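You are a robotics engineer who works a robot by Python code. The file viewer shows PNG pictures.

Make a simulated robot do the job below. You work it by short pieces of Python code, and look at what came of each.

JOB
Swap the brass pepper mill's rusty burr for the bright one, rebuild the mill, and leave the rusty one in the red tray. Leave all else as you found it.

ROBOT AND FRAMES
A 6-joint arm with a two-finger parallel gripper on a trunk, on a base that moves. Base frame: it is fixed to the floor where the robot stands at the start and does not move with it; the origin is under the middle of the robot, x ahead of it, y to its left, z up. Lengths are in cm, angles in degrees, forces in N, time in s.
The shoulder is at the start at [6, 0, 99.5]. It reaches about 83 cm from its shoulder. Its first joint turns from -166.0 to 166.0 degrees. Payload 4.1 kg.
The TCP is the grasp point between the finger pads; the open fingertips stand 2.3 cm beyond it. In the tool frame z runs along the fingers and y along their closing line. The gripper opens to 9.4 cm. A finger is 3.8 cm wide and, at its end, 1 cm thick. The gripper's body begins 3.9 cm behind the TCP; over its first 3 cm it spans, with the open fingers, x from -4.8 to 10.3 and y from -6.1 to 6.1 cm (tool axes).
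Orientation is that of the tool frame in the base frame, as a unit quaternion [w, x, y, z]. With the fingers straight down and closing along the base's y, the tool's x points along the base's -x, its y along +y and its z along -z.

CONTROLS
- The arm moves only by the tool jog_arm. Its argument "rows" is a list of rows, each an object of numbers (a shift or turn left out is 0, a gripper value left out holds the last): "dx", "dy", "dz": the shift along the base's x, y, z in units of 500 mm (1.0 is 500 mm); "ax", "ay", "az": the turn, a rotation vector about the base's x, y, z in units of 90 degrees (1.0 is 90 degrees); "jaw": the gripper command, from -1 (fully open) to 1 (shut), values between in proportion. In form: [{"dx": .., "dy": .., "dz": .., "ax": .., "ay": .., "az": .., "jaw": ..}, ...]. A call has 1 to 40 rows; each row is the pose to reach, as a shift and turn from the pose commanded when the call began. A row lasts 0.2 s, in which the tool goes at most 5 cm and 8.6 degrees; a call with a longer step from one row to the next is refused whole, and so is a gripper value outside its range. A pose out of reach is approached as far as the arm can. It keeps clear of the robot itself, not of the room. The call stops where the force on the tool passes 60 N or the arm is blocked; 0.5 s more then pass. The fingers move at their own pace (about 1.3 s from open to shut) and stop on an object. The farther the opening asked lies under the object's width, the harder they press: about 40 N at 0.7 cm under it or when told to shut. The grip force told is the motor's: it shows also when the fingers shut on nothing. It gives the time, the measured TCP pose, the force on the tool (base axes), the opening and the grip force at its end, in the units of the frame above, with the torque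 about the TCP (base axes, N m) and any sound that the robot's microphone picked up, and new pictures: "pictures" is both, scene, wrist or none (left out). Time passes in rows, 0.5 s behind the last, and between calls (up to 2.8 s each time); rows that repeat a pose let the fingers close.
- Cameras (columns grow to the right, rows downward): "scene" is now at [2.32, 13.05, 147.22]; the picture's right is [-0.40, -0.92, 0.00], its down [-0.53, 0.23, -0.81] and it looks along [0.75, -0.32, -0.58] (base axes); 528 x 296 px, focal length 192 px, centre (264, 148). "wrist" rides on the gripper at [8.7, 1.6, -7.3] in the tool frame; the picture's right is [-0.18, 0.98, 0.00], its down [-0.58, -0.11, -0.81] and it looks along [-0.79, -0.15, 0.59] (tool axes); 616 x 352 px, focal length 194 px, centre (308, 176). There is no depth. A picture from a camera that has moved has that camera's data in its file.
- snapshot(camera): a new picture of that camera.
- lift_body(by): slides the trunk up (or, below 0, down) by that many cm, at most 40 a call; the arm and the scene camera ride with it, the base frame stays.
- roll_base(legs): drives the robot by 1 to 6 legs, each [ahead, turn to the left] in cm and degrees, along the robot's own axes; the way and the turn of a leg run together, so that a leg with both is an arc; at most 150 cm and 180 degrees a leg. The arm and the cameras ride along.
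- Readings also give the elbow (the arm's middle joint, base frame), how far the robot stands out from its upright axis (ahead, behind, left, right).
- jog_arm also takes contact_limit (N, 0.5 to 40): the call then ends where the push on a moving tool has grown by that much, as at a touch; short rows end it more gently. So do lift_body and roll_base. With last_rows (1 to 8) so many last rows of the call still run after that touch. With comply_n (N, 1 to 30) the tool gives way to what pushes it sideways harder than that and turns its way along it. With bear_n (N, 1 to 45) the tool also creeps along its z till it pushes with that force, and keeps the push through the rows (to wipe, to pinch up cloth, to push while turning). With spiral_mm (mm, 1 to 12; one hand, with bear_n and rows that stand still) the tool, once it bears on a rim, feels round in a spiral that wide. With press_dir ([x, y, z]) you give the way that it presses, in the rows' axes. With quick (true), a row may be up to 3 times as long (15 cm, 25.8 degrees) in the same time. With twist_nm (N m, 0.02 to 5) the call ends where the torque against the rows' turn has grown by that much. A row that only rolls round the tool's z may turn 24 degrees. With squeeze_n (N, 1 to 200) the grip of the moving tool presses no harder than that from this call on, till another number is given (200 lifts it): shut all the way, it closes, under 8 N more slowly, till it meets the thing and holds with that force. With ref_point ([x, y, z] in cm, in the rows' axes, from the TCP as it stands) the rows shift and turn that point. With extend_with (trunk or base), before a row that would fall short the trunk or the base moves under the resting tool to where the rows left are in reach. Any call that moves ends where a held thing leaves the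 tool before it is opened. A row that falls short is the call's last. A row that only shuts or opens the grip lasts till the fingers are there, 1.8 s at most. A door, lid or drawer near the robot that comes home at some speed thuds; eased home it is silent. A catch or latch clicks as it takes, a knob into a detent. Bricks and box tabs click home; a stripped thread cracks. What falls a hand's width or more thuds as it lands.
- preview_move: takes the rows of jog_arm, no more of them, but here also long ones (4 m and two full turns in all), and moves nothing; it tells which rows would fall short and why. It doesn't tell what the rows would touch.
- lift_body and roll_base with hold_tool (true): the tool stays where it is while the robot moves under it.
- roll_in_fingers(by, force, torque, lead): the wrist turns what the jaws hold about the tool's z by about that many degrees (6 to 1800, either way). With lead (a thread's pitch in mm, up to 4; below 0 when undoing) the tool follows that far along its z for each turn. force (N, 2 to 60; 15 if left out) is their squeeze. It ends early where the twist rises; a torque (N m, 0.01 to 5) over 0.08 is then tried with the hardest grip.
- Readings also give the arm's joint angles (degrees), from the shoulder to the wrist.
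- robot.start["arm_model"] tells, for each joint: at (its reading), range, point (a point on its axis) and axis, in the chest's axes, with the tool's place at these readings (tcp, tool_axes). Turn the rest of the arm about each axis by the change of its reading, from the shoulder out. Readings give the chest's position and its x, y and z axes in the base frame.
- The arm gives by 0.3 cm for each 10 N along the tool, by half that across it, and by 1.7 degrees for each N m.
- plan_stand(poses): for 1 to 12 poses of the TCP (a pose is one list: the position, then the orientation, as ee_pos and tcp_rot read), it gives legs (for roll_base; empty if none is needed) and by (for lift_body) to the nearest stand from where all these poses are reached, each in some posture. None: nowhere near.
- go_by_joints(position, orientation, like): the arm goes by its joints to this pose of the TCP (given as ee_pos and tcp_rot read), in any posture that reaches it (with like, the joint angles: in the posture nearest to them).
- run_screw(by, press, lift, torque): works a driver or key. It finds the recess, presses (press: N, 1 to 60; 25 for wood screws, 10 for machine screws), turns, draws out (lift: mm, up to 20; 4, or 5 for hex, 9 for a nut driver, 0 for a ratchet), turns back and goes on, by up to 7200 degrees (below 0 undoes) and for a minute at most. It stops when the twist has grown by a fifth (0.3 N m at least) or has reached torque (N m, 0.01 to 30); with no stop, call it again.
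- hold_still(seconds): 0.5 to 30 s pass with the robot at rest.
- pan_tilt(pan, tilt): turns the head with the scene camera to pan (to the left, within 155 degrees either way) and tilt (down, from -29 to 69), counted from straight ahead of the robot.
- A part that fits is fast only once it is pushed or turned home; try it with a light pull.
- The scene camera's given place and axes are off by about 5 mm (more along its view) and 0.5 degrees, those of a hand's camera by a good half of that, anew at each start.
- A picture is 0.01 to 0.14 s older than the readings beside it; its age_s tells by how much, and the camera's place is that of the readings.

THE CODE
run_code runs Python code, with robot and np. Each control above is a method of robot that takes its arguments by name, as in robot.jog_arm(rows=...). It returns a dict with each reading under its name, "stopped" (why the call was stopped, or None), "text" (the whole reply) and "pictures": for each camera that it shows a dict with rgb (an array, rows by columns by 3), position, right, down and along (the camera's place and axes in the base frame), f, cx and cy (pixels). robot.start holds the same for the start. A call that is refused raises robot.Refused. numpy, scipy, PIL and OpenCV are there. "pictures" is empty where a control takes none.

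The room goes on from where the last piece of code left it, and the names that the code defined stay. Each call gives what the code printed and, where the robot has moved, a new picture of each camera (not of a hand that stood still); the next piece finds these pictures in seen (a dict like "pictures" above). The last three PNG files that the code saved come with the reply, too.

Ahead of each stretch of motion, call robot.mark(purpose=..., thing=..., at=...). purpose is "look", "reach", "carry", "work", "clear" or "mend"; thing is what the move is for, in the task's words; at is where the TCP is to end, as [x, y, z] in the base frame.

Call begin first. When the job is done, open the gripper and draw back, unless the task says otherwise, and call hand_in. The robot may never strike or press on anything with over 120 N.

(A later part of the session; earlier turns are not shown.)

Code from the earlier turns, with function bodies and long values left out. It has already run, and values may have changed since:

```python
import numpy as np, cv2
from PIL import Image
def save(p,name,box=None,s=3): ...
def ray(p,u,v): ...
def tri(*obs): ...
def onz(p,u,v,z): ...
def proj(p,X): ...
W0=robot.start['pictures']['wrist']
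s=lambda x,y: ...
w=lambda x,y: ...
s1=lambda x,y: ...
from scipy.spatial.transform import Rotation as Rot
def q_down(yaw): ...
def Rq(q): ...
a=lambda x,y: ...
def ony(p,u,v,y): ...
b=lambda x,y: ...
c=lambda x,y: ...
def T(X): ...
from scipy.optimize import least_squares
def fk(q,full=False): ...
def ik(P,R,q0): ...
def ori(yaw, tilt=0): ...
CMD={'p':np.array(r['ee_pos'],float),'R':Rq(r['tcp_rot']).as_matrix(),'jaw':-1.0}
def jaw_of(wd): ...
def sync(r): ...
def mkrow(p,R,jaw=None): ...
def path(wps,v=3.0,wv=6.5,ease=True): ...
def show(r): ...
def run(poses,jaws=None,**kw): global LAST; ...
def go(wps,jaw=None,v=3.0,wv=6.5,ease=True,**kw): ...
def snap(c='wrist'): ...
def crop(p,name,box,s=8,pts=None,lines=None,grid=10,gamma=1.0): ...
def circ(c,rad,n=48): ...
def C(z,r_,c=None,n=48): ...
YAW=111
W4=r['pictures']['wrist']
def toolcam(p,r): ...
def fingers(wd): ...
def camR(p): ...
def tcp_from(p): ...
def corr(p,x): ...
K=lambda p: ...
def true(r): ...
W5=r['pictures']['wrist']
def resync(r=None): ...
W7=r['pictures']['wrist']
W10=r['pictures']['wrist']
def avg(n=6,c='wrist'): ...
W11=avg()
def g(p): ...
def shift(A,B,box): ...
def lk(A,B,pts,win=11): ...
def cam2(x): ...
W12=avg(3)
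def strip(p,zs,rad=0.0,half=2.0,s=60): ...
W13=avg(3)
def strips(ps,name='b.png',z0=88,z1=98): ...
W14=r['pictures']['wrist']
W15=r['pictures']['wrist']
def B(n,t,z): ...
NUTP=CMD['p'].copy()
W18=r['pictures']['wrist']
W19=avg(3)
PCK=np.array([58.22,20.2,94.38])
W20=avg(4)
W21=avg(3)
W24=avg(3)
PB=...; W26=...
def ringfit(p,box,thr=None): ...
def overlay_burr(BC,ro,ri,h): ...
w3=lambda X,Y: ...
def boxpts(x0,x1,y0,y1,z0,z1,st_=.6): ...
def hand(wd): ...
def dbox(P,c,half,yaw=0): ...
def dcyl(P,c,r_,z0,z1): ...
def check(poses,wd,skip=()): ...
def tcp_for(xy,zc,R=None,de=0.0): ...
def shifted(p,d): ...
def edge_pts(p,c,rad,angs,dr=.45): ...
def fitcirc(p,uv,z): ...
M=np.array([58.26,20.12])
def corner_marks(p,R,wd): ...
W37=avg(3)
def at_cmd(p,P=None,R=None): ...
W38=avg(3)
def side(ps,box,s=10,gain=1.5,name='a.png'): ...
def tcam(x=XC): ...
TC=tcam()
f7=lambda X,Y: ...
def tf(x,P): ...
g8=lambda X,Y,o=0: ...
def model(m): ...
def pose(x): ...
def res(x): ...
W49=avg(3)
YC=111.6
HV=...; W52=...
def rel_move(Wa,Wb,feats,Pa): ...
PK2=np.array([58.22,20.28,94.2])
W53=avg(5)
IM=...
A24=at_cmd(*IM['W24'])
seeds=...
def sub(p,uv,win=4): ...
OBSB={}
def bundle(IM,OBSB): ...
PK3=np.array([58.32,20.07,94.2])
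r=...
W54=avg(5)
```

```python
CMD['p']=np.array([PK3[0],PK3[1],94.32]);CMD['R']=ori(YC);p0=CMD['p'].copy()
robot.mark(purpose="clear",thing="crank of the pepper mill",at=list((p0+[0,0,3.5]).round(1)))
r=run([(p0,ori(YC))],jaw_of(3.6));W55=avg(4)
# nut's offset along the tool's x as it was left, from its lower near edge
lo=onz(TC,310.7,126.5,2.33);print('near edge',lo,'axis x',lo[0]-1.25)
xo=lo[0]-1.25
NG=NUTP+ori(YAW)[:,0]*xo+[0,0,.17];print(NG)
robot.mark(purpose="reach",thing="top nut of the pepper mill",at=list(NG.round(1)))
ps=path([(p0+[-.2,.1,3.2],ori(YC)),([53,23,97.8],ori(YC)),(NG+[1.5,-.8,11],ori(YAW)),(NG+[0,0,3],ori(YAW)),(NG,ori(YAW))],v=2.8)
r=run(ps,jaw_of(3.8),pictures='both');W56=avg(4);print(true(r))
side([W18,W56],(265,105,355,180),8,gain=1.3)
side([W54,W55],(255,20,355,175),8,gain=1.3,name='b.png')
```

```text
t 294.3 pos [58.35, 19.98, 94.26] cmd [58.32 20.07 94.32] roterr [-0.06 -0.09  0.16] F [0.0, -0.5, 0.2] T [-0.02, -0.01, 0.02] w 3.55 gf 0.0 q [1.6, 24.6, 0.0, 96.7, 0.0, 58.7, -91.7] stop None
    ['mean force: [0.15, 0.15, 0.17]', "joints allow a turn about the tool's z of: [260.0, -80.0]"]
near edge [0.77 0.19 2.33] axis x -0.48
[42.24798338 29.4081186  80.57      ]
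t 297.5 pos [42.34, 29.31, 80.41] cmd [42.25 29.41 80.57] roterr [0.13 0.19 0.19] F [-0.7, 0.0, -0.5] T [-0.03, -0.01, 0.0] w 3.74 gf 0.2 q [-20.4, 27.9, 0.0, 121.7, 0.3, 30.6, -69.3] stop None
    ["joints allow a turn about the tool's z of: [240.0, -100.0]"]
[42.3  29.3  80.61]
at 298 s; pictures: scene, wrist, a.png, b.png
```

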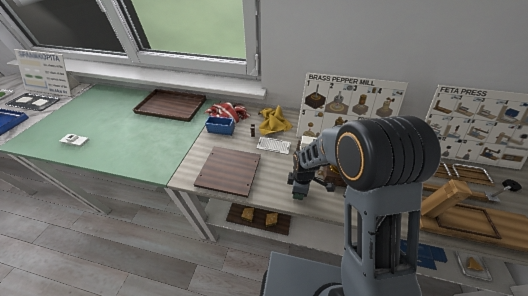

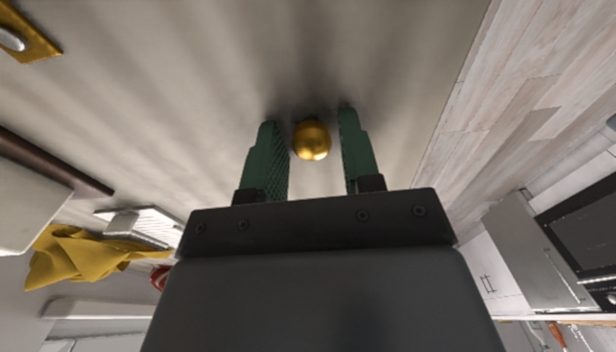

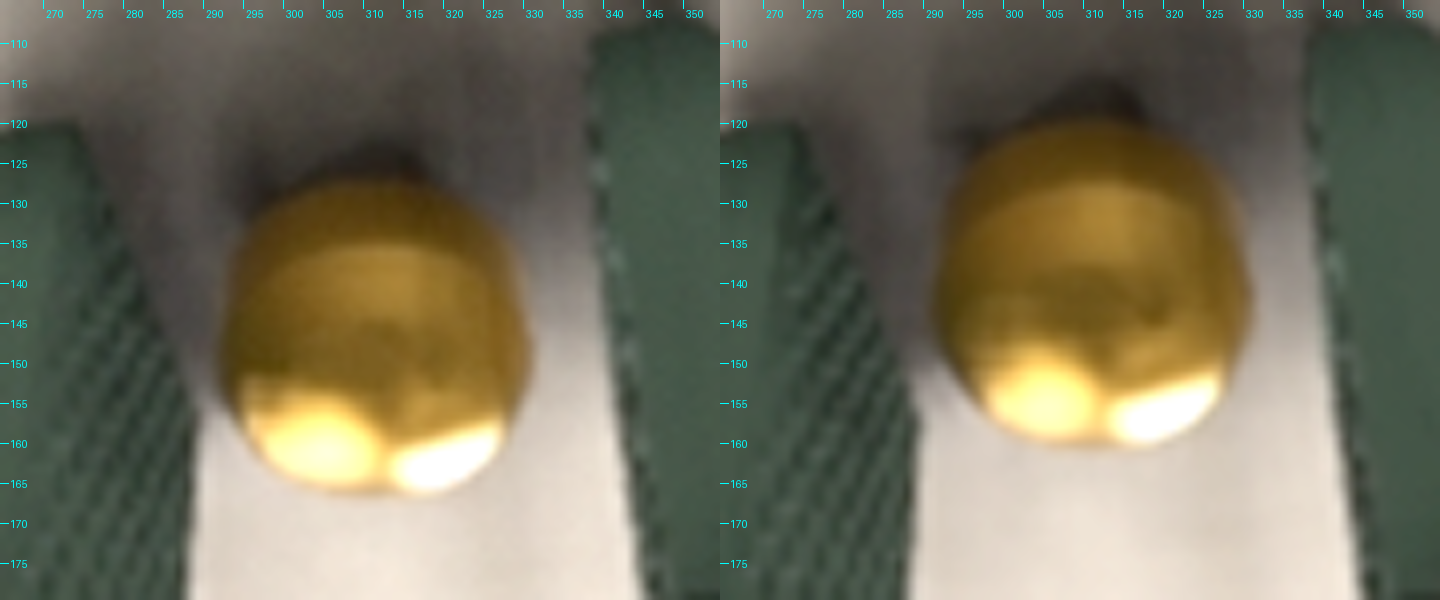

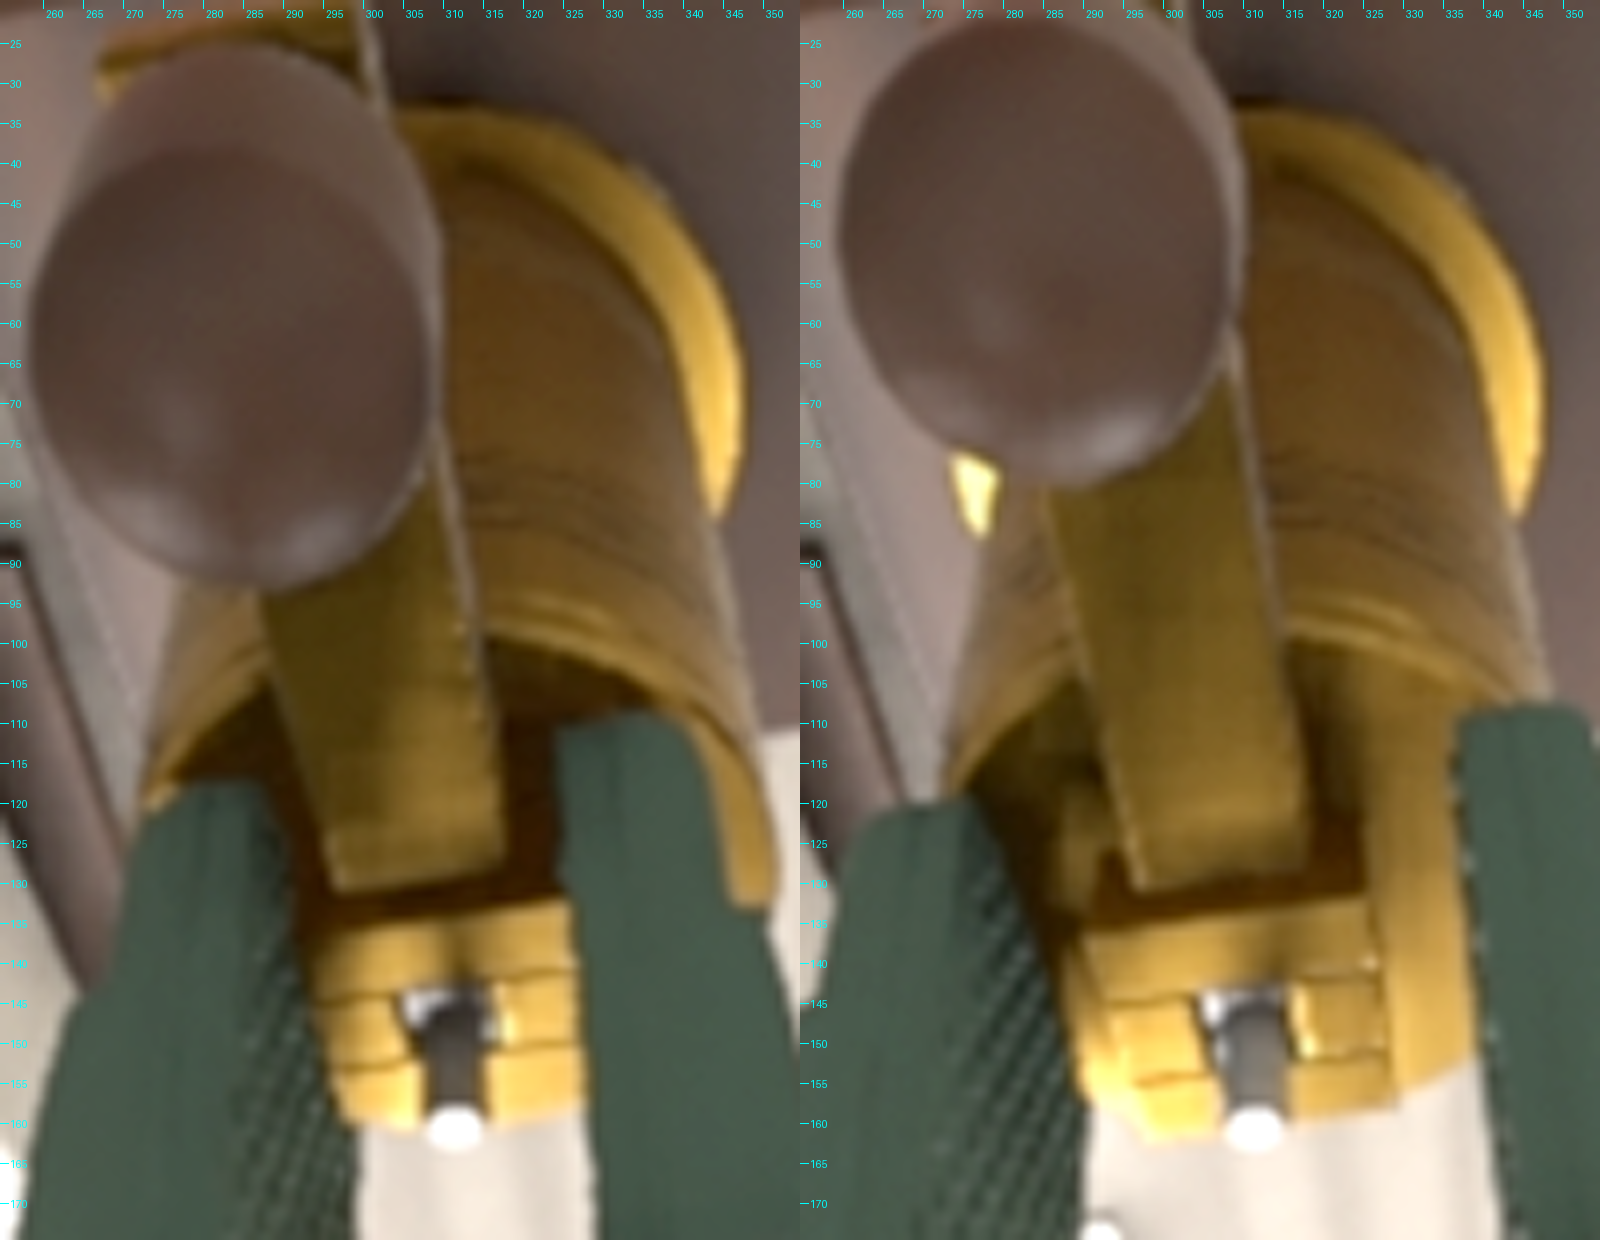

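```python
r=run([(NG,ori(YAW))]*4,[1.0]*4,squeeze_n=200);W57=avg(4)
robot.mark(purpose="carry",thing="top nut of the pepper mill",at=[58.3,20.15,95.5])
if 2.3<r['grip_width']<2.7:
    HN=np.array([58.3,20.13,98.6])
    r=go([(NG+[0,0,3.5],ori(YAW)),(NG+[2,-1,13],ori(YAW)),([53.3,22.8,99.2],ori(YAW)),(HN,ori(YAW))],v=2.8,pictures='wrist')
    W58=avg(6);print(true(r))
    side([W7,W58],(275,85,345,175),11,gain=1.3)
```

```text
t 299.1 pos [42.34, 29.32, 80.41] cmd [42.25 29.41 80.57] roterr [0.13 0.19 0.19] F [-1.1, -0.8, 0.6] T [0.0, 0.0, 0.01] w 2.47 gf 39.4 q [-20.4, 27.9, 0.0, 121.7, 0.2, 30.5, -69.3] stop None
    ['mean force: [0.15, -0.08, 0.01]', "joints allow a turn about the tool's z of: [240.0, -100.0]"]
t 302.4 pos [58.3, 20.0, 98.54] cmd [58.3  20.13 98.6 ] roterr [0.13 0.19 0.19] F [-0.1, 0.5, -0.9] T [0.0, -0.02, -0.01] w 2.47 gf 39.8 q [1.6, 21.6, 0.0, 93.3, 0.1, 65.3, -91.1] stop None
    ["joints allow a turn about the tool's z of: [260.0, -80.0]"]
[58.3  20.02 98.79]
at 302 s; pictures: scene, wrist, a.png
```

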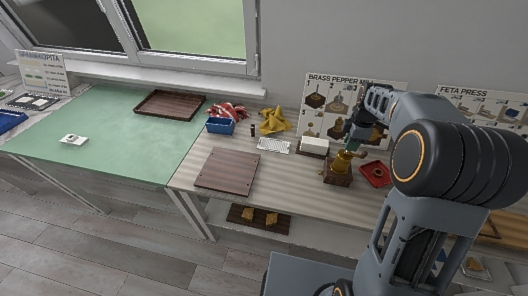

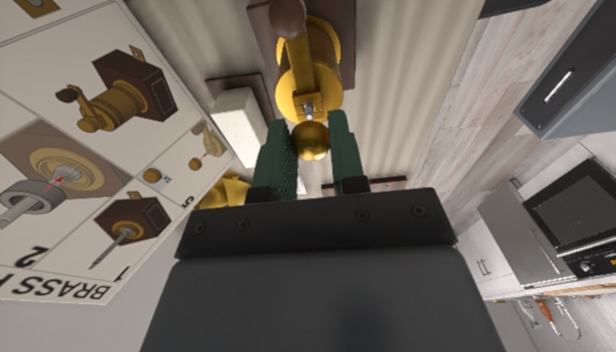

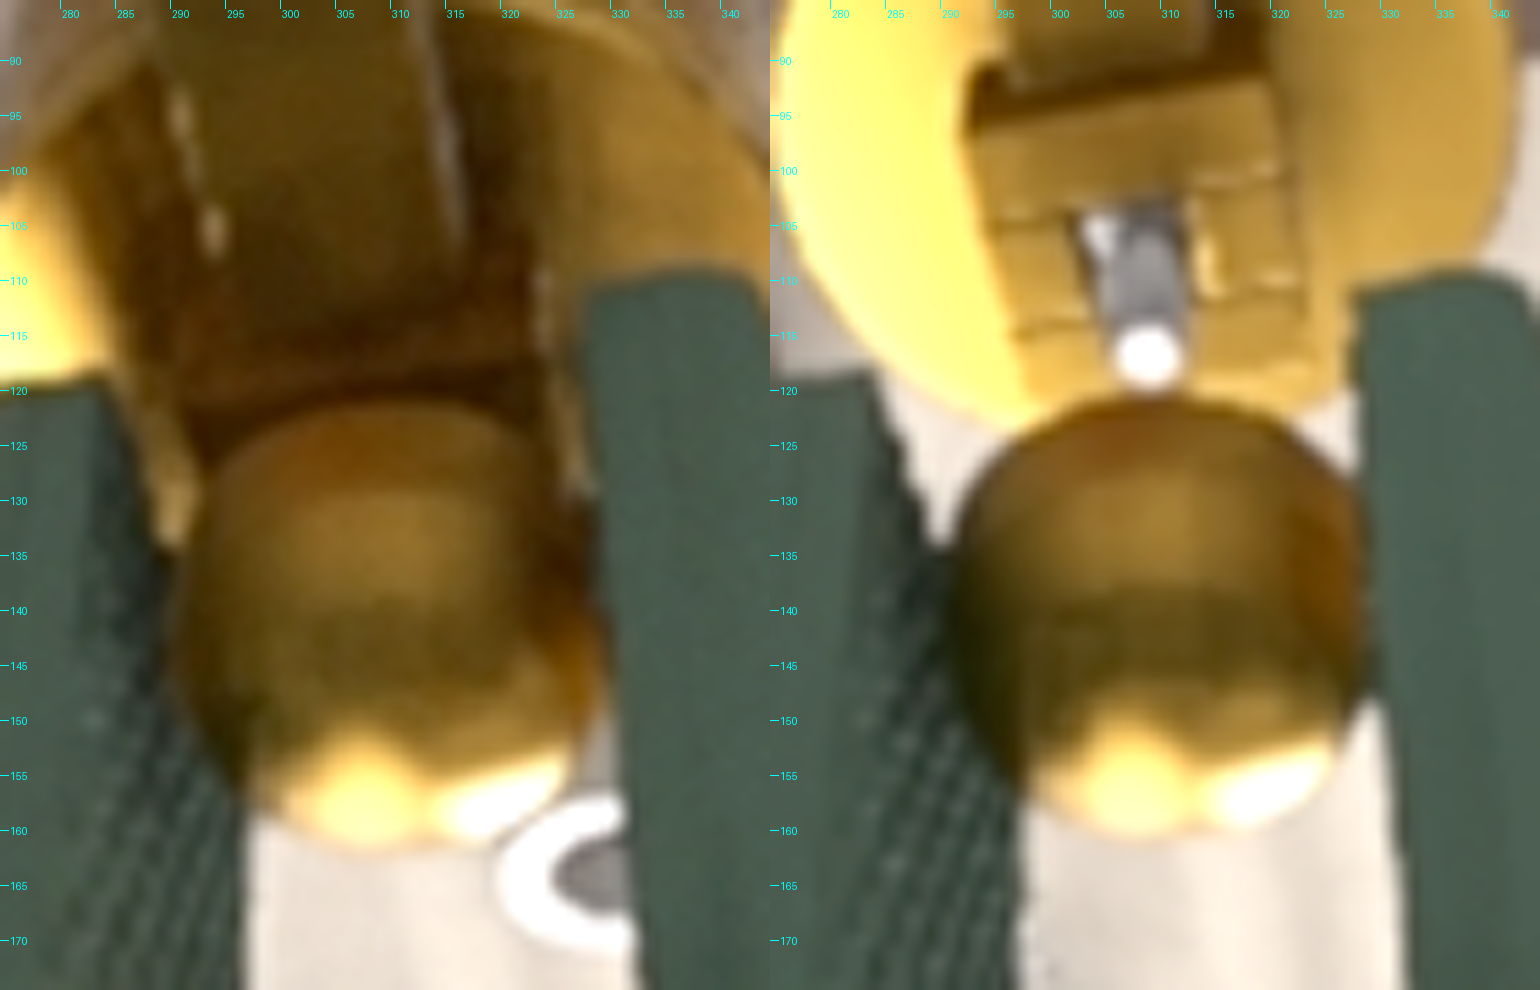

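```python
def addim(n,p,P,peg=None):
    IM[n]=(p,P);A=at_cmd(p,P);OBSB[n]={}
    for k,(uv,z) in seeds.items():
        if k=='dishR':continue
        X3=onz(A24,*sub(W24,uv),z);pr=proj(A,X3)
        if pr[1]<5: continue
        s_=sub(p,pr)
        if np.linalg.norm(s_-pr)<4.5: OBSB[n][k]=s_
    if peg is not None: OBSB[n]['peg']=np.array(peg)
def bundle2(names):
    import inspect
    IMs={n:IM[n] for n in names};keys=['FLt','BRt','dishL','butT','butL','peg']
    A0={n:at_cmd(*IMs[n]) for n in names}
    PL={n:edge_pts(A0[n],[*M,83.75],3.39,np.r_[-160:20:8] if n in('W24','W26','W49') else np.r_[-165:-85:5]) for n in names}
    X0=[onz(A24,*OBSB['W24'][k],seeds[k][1] if k!='peg' else 94.1) for k in keys];nk=18
    def cam(n,x):
        o=dict(A0[n]);o['position']=A0[n]['position']+x[:3];o['right'],o['down'],o['along']=(Rot.from_rotvec(np.radians(x[3:])).as_matrix()@camR(A0[n])).T;return o
    def res(x):
        out=[];Xs=dict(zip(keys,x[:nk].reshape(-1,3)));pl=x[nk:nk+3]
        for i,n in enumerate(names):
            d=x[nk+3+6*i:nk+9+6*i];A=cam(n,d)
            for k,uv in OBSB[n].items(): out+=list((proj(A,Xs[k])-uv)/.35)
            for u,v in PL[n]:
                o_,d_=ray(A,u,v);P=o_+d_*(83.75-o_[2])/d_[2];out.append((np.linalg.norm(P[:2]-pl[:2])-pl[2])/.07)
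            out+=list(d[:3]/.1)+list(d[3:]/.15)
        return np.array(out+list((Xs['peg'][:2]-pl[:2])/.15))
    o=least_squares(res,np.r_[np.ravel(X0),*M,3.38,np.zeros(6*len(names))],loss='soft_l1')
    peg=o.x[nk-3:nk];print('peg',peg.round(2),np.sqrt(np.mean(o.fun**2)).round(2));out={}
    for i,n in enumerate(names):
        d=o.x[nk+3+6*i:nk+9+6*i];A=cam(n,d);pc=camR(A).T@(peg-A['position']);pt_=TC['position']+np.array([TC['right'],TC['down'],TC['along']]).T@pc
        out[n]=(pt_,A);print(n,d.round(2),'peg in tool',pt_.round(2))
    return out
addim('W7',W7,[58.26,20.25,95.5]);addim('W5',W5,[58.26,20.25,95.75]);addim('W4',W4,[58.04,20.32,98.25]);addim('W58',W58,HN,(308.9,116.9));addim('W55',W55,[58.32,20.07,94.32],(311.4,160.7))
BU=bundle2(['W24','W19','W20','W26','W49','W55','W4','W5','W7','W58'])
for z in (2.3,2.4,2.5,2.6): print(z,'now',(onz(TC,310,120.6,z)-[1.25,0,0]).round(2),'W7',(onz(TC,310,121.0,z)-[1.25,0,0]).round(2))
```

```text
peg [58.26 20.18 94.07] 0.5
W24 [-0.07  0.04  0.1  -0.02  0.03 -0.  ] peg in tool [ 0.08 -0.05  3.62]
W19 [ 0.06  0.07 -0.09 -0.01  0.05  0.05] peg in tool [0.14 0.03 4.05]
W20 [ 0.01 -0.02 -0.03  0.01  0.   -0.13] peg in tool [0.02 0.   0.29]
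W26 [-0.01 -0.02 -0.    0.02 -0.01  0.  ] peg in tool [ 0.02 -0.04  0.24]
W49 [ 0.   -0.01  0.06 -0.1  -0.03  0.01] peg in tool [ 0.12  0.06 -2.35]
W55 [ 0.05 -0.01 -0.    0.08  0.   -0.  ] peg in tool [-0.13  0.07  0.26]
W4 [-0.01  0.03 -0.05  0.    0.03 -0.02] peg in tool [ 0.25 -0.14  4.14]
W5 [ 0.02 -0.06  0.04 -0.01 -0.08  0.06] peg in tool [-0.    0.03  1.72]
W7 [-0.02  0.05 -0.01  0.07  0.03 -0.05] peg in tool [0.13 0.03 1.44]
W58 [-0.05 -0.08 -0.   -0.05 -0.01  0.05] peg in tool [-0.11 -0.08  4.52]
2.3 now [0.   0.23 2.3 ] W7 [-0.03  0.23  2.3 ]
2.4 now [-0.07  0.22  2.4 ] W7 [-0.1   0.21  2.4 ]
2.5 now [-0.15  0.2   2.5 ] W7 [-0.18  0.2   2.5 ]
2.6 now [-0.23  0.19  2.6 ] W7 [-0.26  0.19  2.6 ]
at 302 s; pictures: none, as the robot has not moved
```

```python
for n,p in(('W14',W14),('W15',W15),('W13',W13),('W12',W12),('W11',W11),('W10',W10)):
    A=K(p);t,Rr=tcp_from(p);az=np.degrees(np.arctan2(Rr[1,0],Rr[0,0]))
    uv=edge_pts(A,[*M,83.75],3.39,az+np.r_[-95:95:6]);Pz=np.array([onz(A,u,v,83.75)[:2] for u,v in uv])
    o=least_squares(lambda x:np.linalg.norm(Pz-x[:2],axis=1)-x[2],[*M,3.38],loss='soft_l1',f_scale=.03)
    peg=np.array([o.x[0],o.x[1],94.07]);pc=camR(A).T@(peg-A['position']);pt_=TC['position']+np.array([TC['right'],TC['down'],TC['along']]).T@pc
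    G=g(p)[:,307:314].mean(1);print(n,o.x.round(2),'peg in tool',pt_.round(2))
ims=[]
for p,c_ in((W38,(494,204)),(W37,(465,190)),(W49,(405,146)),(W0,(598,190))):
    u,v=c_;u=min(u,616-32);crop(p,'a.png',(u-32,v-28,u+32,v+28),6,gamma=.7);ims.append(np.array(Image.open('a.png')))
crop(W5,'a.png',(38,122,102,178),6,gamma=.8);ims.append(np.array(Image.open('a.png')))
crop(W20,'a.png',(30,120,94,176),6,gamma=.8);ims.append(np.array(Image.open('a.png')))
Image.fromarray(np.vstack([np.hstack(ims[:3]),np.hstack(ims[3:])])).save('a.png')
side([W14,W15],(280,95,345,175),11,gain=1.6,name='b.png')
```

```text
W14 [58.49 20.03  3.43] peg in tool [-0.33 -0.01  1.66]
W15 [58.48 20.1   3.43] peg in tool [-0.3  -0.13  2.75]
W13 [58.52 20.24  3.42] peg in tool [-0.27  0.01  2.  ]
W12 [58.41 20.19  3.41] peg in tool [-0.21 -0.02  1.82]
W11 [58.19 20.08  3.42] peg in tool [-0.14 -0.03  1.59]
W10 [58.13 20.06  3.42] peg in tool [ 0.08 -0.03  1.43]
at 302 s; pictures: a.png, b.png
```

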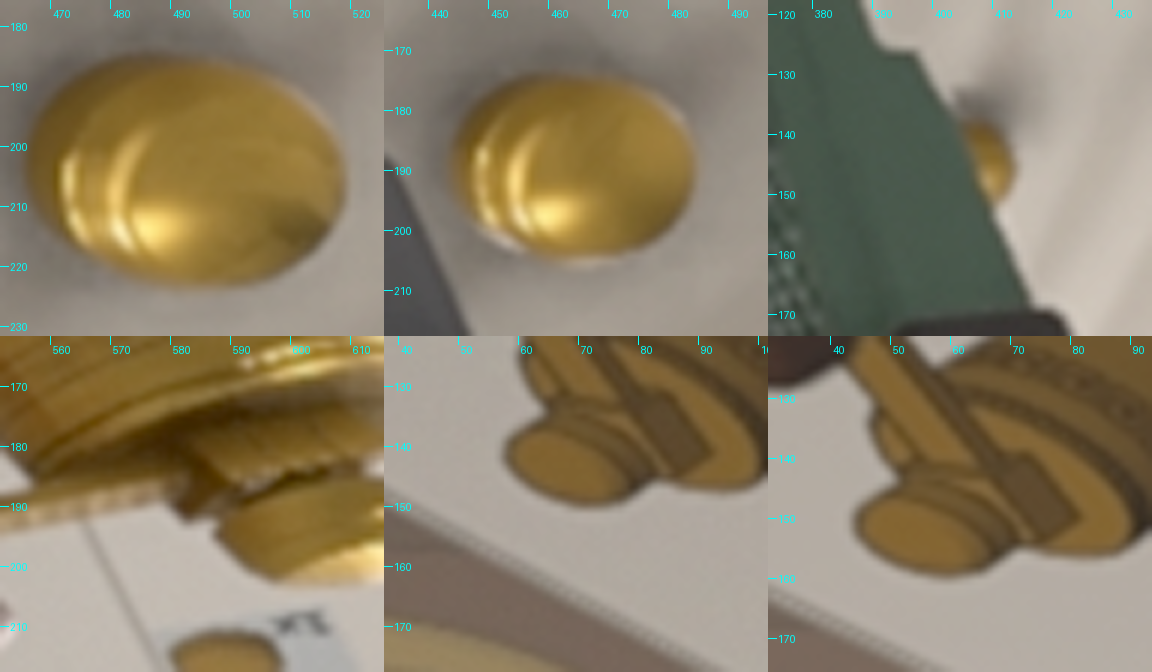

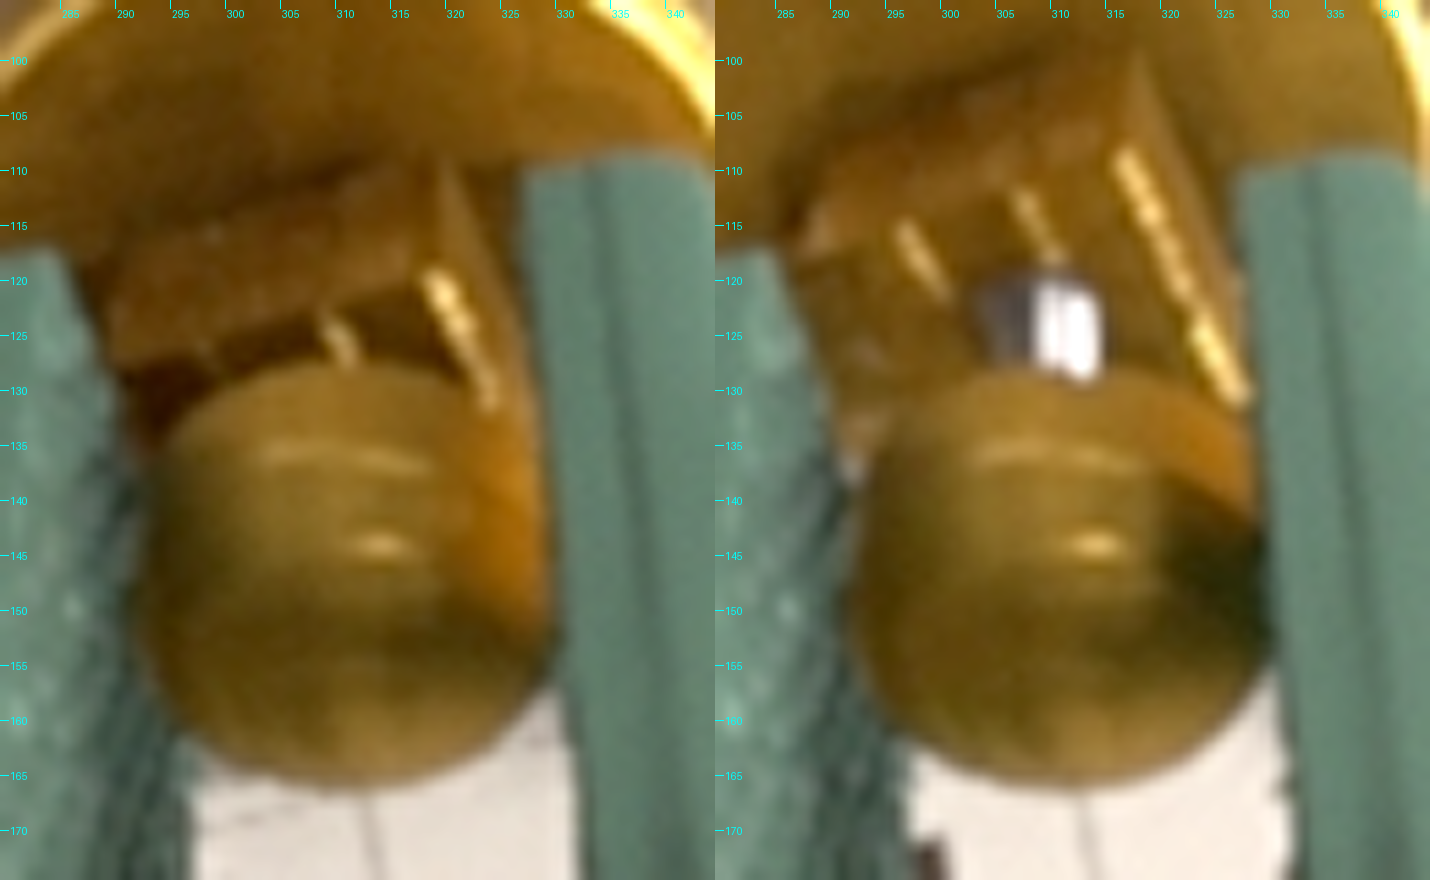

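```python
HN2=np.array([58.33,20.24,96.95])
r=go([(HN2,ori(YAW))],v=.7,pictures='wrist');W59=avg(6);print(true(r))
addim('W59',W59,HN2)
BU=bundle2(['W24','W19','W20','W26','W49','W55','W7','W58','W59'])
# the hub's front edge, fixed since the crank was let go
A58=BU['W58'][1];A59=BU['W59'][1]
pts=[onz(A58,u,v,92.8) for u,v in((292.4,97.3),(319.8,91.4))]+[onz(A58,u,v,92.85) for u,v in((302.1,104.2),(312.6,101.8))]
crop(A59,'a.png',(275,85,345,145),18,pts=pts,gamma=.7,grid=5)
crop(A58,'b.png',(275,70,345,130),18,pts=pts,gamma=.7,grid=5)
```

```text
t 303.5 pos [58.5, 20.11, 96.95] cmd [58.33 20.24 96.95] roterr [0.13 0.19 0.19] F [-0.5, -0.6, -0.4] T [0.02, -0.01, -0.03] w 2.47 gf 39.9 q [1.5, 23.1, 0.0, 94.2, 0.1, 63.0, -91.0] stop None
    ["joints allow a turn about the tool's z of: [260.0, -80.0]"]
[58.35 20.14 97.01]
peg [58.25 20.17 94.07] 0.5
W24 [-0.07  0.04  0.1  -0.03  0.03 -0.01] peg in tool [ 0.09 -0.05  3.62]
W19 [ 0.06  0.08 -0.09 -0.02  0.05  0.05] peg in tool [0.14 0.03 4.04]
W20 [ 0.01 -0.02 -0.03  0.01  0.   -0.12] peg in tool [0.02 0.   0.28]
W26 [-0.01 -0.02  0.    0.02 -0.01  0.01] peg in tool [ 0.02 -0.04  0.24]
W49 [-0.   -0.01  0.06 -0.09 -0.03  0.01] peg in tool [ 0.13  0.06 -2.35]
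W55 [ 0.05 -0.01 -0.01  0.08  0.    0.  ] peg in tool [-0.13  0.07  0.25]
W7 [-0.02  0.05 -0.01  0.06  0.03 -0.05] peg in tool [0.13 0.03 1.43]
W58 [-0.05 -0.08 -0.   -0.06  0.    0.05] peg in tool [-0.11 -0.08  4.51]
W59 [ 0.04 -0.02 -0.01  0.   -0.08  0.03] peg in tool [0.01 0.13 2.87]
at 304 s; pictures: scene, wrist, a.png, b.png
```

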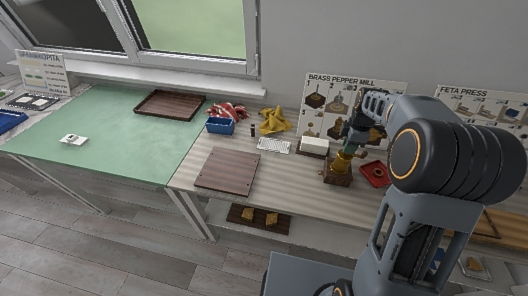

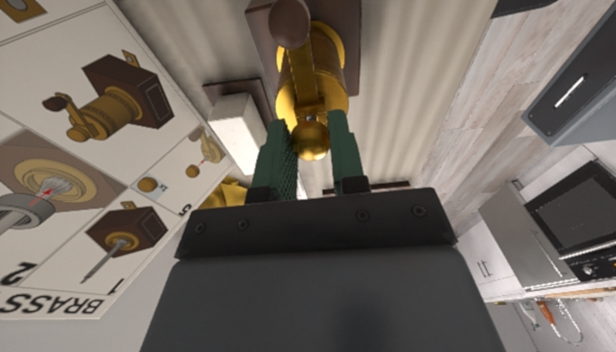

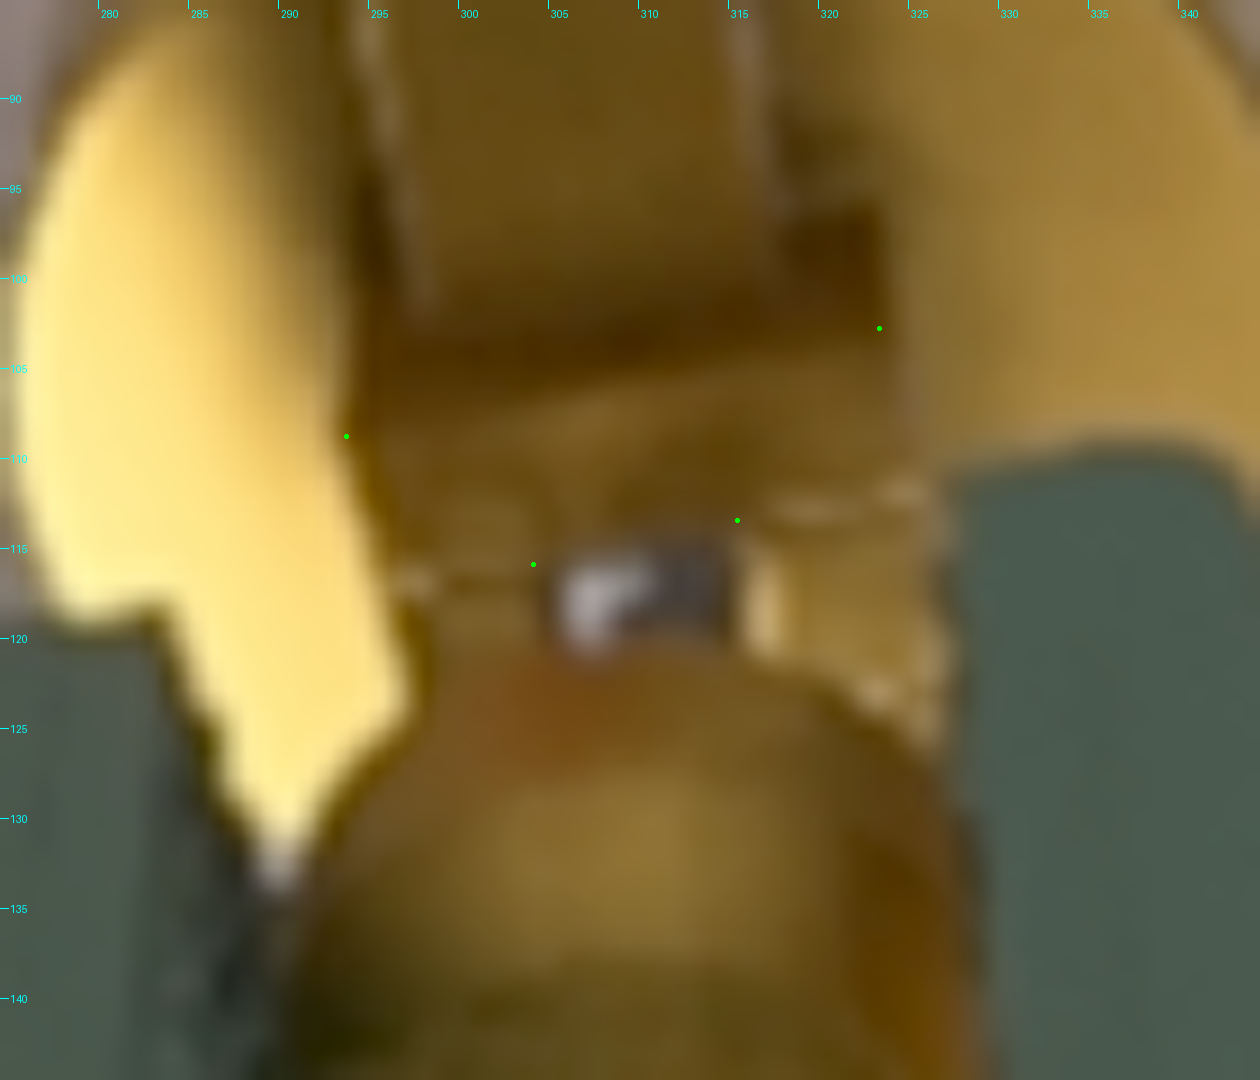

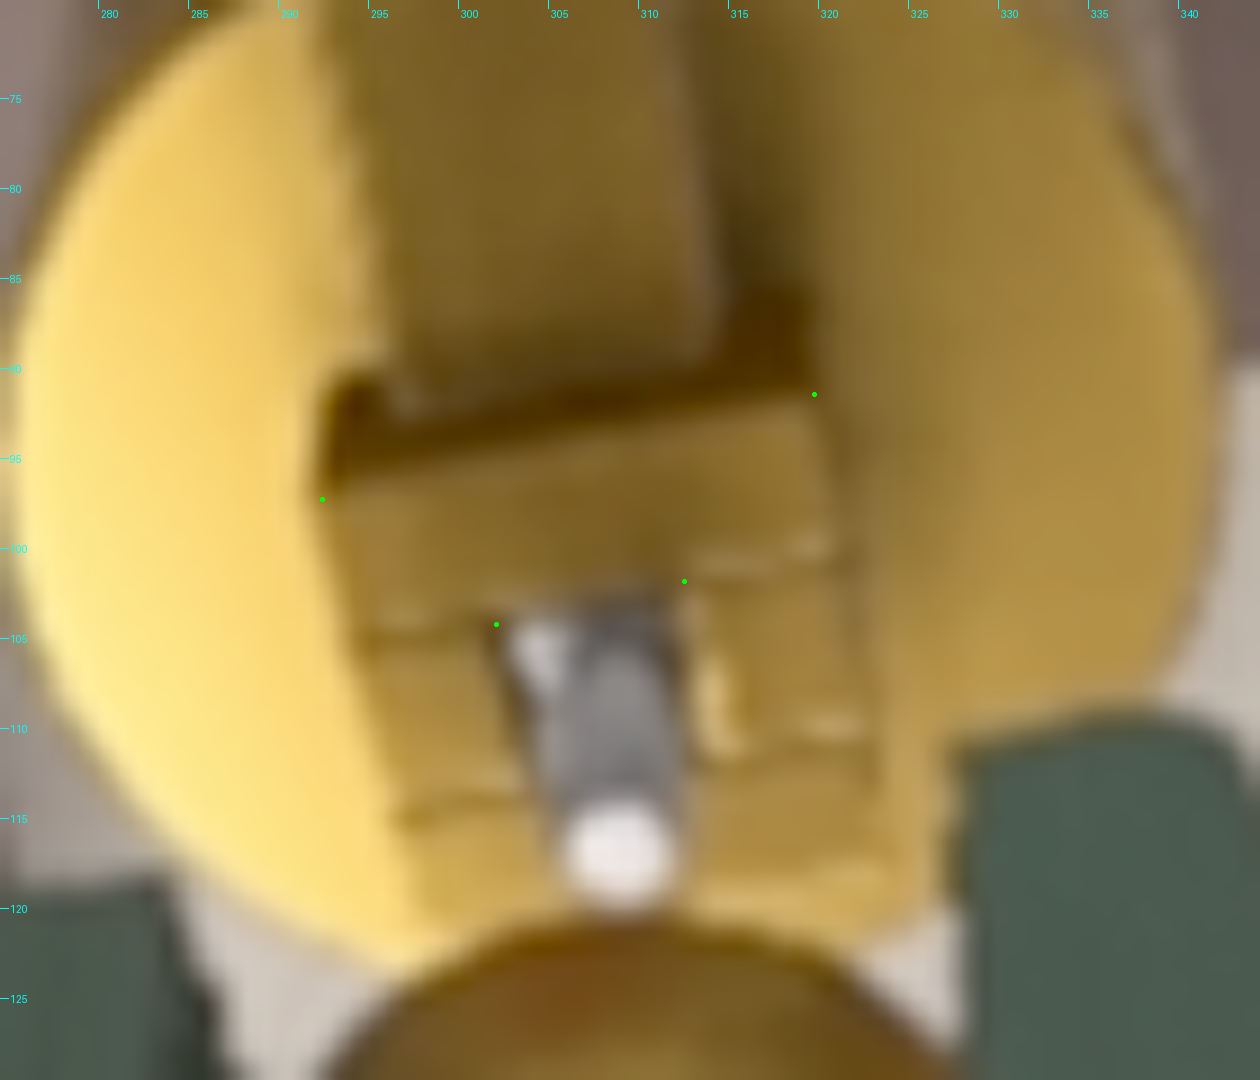

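```python
PN5=np.array([58.24,20.2,95.73])
r=run([(PN5+[0,0,dz],ori(YAW)) for dz in (1.1,.95,.8,.65,.5,.35,.2,.05,-.1,-.25,-.4)],contact_limit=6,pictures='wrist')
W60=avg(6);print(true(r))
addim('W60',W60,np.r_[PN5[:2],(r['ee_pos'][2]+true(r)[2])/2])
BU=bundle2(['W24','W19','W20','W26','W49','W55','W7','W58','W60'])
side([W7,W60],(275,85,345,175),11,gain=1.5)
```

```text
t 305.1 pos [58.24, 20.19, 96.7] cmd [58.24 20.19 96.7 ] roterr [0. 0. 0.] F [-0.7, -0.1, -0.1] T [0.03, -0.02, -0.01] w 2.47 gf 40.2 q [1.4, 22.9, 0.0, 94.9, 0.1, 62.4, -90.9] stop stopped in row 6: the force on the tool changed by as much as was asked; the commanded pose now lies on the row's line, as far along as the tool got
    ["joints allow a turn about the tool's z of: [260.0, -80.0]", "stopped in row 6: the force on the tool changed by as much as was asked; the commanded pose now lies on the row's line, as far along as the tool got"]
[58.22 20.06 96.75]
peg [58.26 20.17 94.07] 0.5
W24 [-0.06  0.04  0.1  -0.03  0.03 -0.  ] peg in tool [ 0.08 -0.05  3.62]
W19 [ 0.06  0.07 -0.08 -0.02  0.05  0.05] peg in tool [0.14 0.03 4.05]
W20 [ 0.02 -0.02 -0.02  0.01 -0.   -0.12] peg in tool [0.02 0.   0.29]
W26 [-0.01 -0.03  0.01  0.02 -0.01  0.02] peg in tool [ 0.01 -0.04  0.24]
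W49 [ 0.01 -0.02  0.06 -0.09 -0.03  0.02] peg in tool [ 0.12  0.06 -2.34]
W55 [ 0.05 -0.01 -0.    0.08  0.    0.01] peg in tool [-0.13  0.07  0.26]
W7 [-0.01  0.05 -0.    0.06  0.03 -0.04] peg in tool [0.13 0.03 1.44]
W58 [-0.05 -0.08  0.   -0.05 -0.    0.05] peg in tool [-0.11 -0.08  4.52]
W60 [-0.01 -0.   -0.04  0.   -0.05  0.  ] peg in tool [ 0.04 -0.02  2.62]
at 305 s; pictures: scene, wrist, a.png
```

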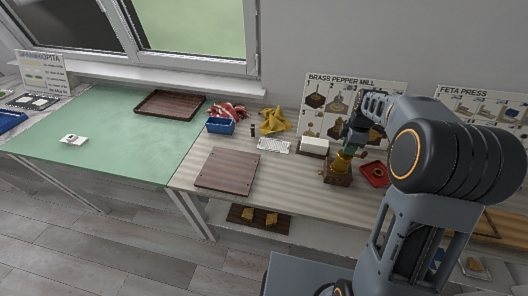

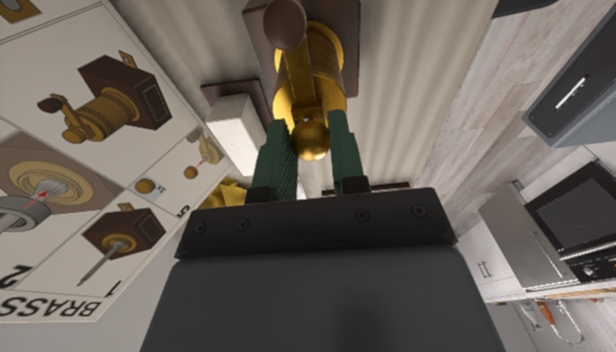

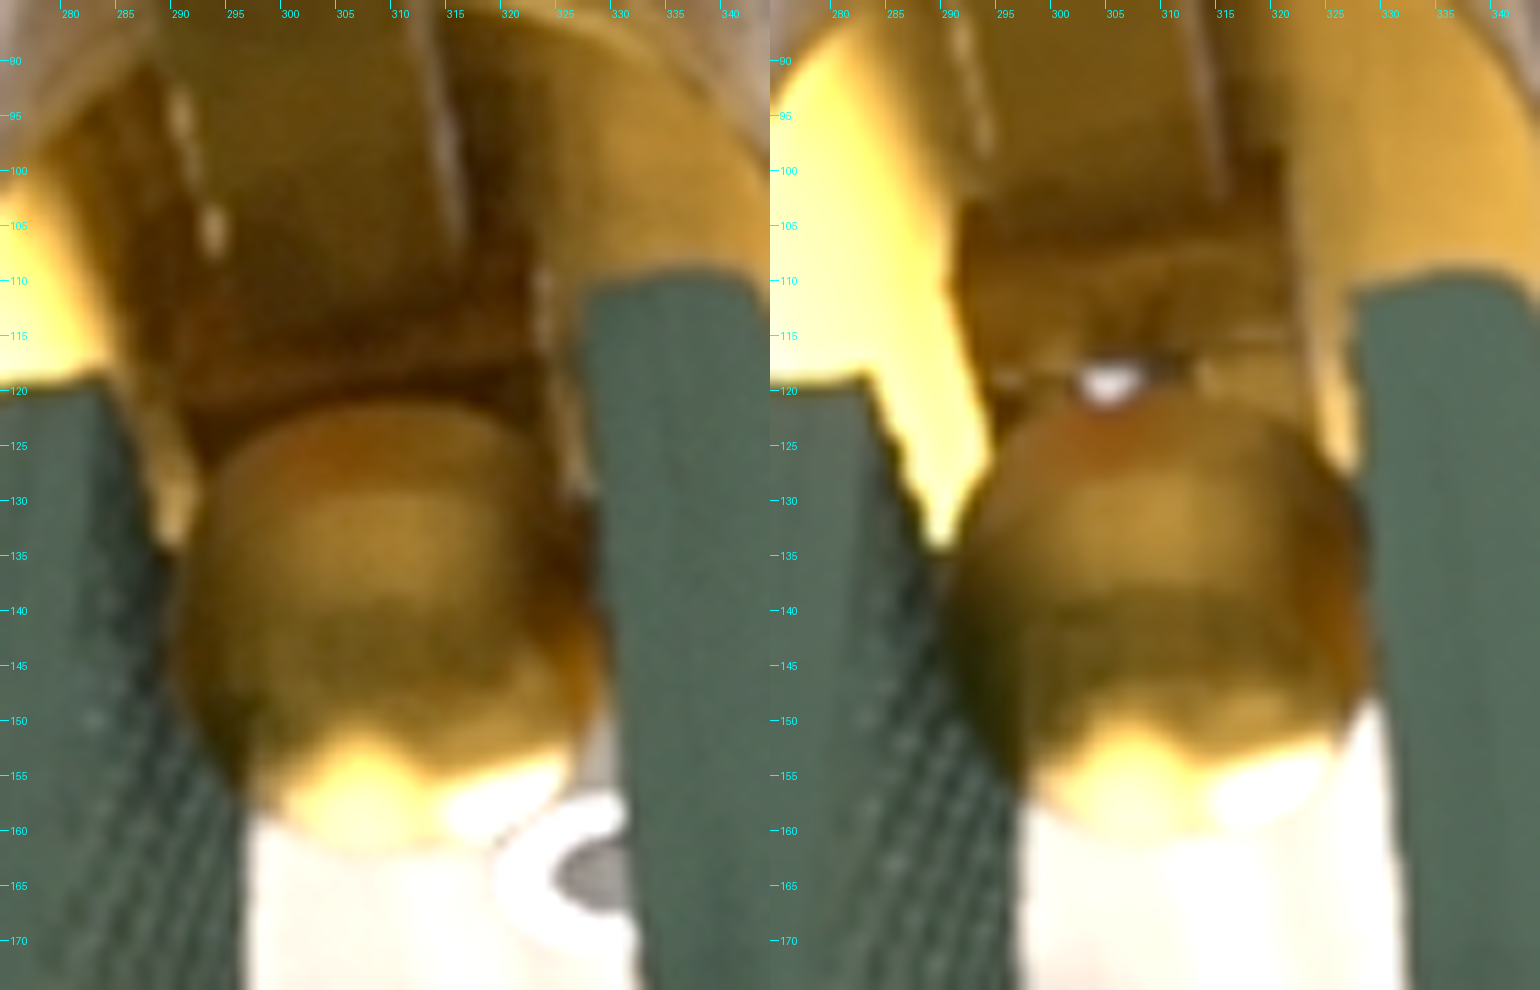

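```python
CMD['p']=np.array([PN5[0],PN5[1],96.68]);CMD['R']=ori(YAW)
robot.mark(purpose="work",thing="top nut of the pepper mill",at=[58.25,20.2,95.7])
r=robot.jog_arm(rows=[dict(dx=0.0)]*6,bear_n=18,spiral_mm=3,pictures='wrist');LAST=r;sync(r);show(r)
W61=avg(6);print(true(r))
addim('W61',W61,(np.array(r['ee_pos'])+true(r))/2)
BU=bundle2(['W24','W19','W20','W26','W49','W55','W7','W58','W61'])
side([W7,W61],(275,85,345,175),11,gain=1.5)
```

```text
t 310.2 pos [58.31, 20.39, 95.82] cmd [58.31 20.39 95.82] roterr [0. 0. 0.] F [-3.0, -1.2, 0.7] T [-0.02, 0.03, 0.04] w 2.46 gf 40.2 q [1.0, 23.7, 0.0, 95.3, -0.4, 61.2, -90.4] stop stopped in row 6: it sank and bears again, or is held from two sides; the commanded pose is now the measured one
    ['mean force: [-0.81, -0.5, 7.39]', "joints allow a turn about the tool's z of: [260.0, -80.0]", 'the tool went since the first touch: [-0.02, 0.2, -0.84]', 'stopped in row 6: it sank and bears again, or is held from two sides; the commanded pose is now the measured one']
[58.2  20.38 95.88]
peg [58.26 20.16 94.08] 0.5
W24 [-0.06  0.04  0.1  -0.02  0.02 -0.  ] peg in tool [ 0.09 -0.05  3.61]
W19 [ 0.06  0.07 -0.08 -0.01  0.04  0.05] peg in tool [0.14 0.03 4.04]
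W20 [ 0.02 -0.02 -0.02  0.01 -0.01 -0.12] peg in tool [0.03 0.   0.28]
W26 [-0.01 -0.03  0.    0.02 -0.02  0.01] peg in tool [ 0.02 -0.04  0.23]
W49 [ 0.01 -0.02  0.06 -0.09 -0.04  0.01] peg in tool [ 0.13  0.06 -2.35]
W55 [ 0.05 -0.01 -0.    0.08 -0.01  0.  ] peg in tool [-0.13  0.07  0.25]
W7 [-0.01  0.05 -0.01  0.07  0.02 -0.04] peg in tool [0.13 0.03 1.43]
W58 [-0.04 -0.08 -0.   -0.05 -0.01  0.06] peg in tool [-0.1  -0.08  4.51]
W61 [-0.02  0.   -0.03 -0.02  0.02  0.01] peg in tool [0.22 0.05 1.75]
at 310 s; pictures: scene, wrist, a.png
```

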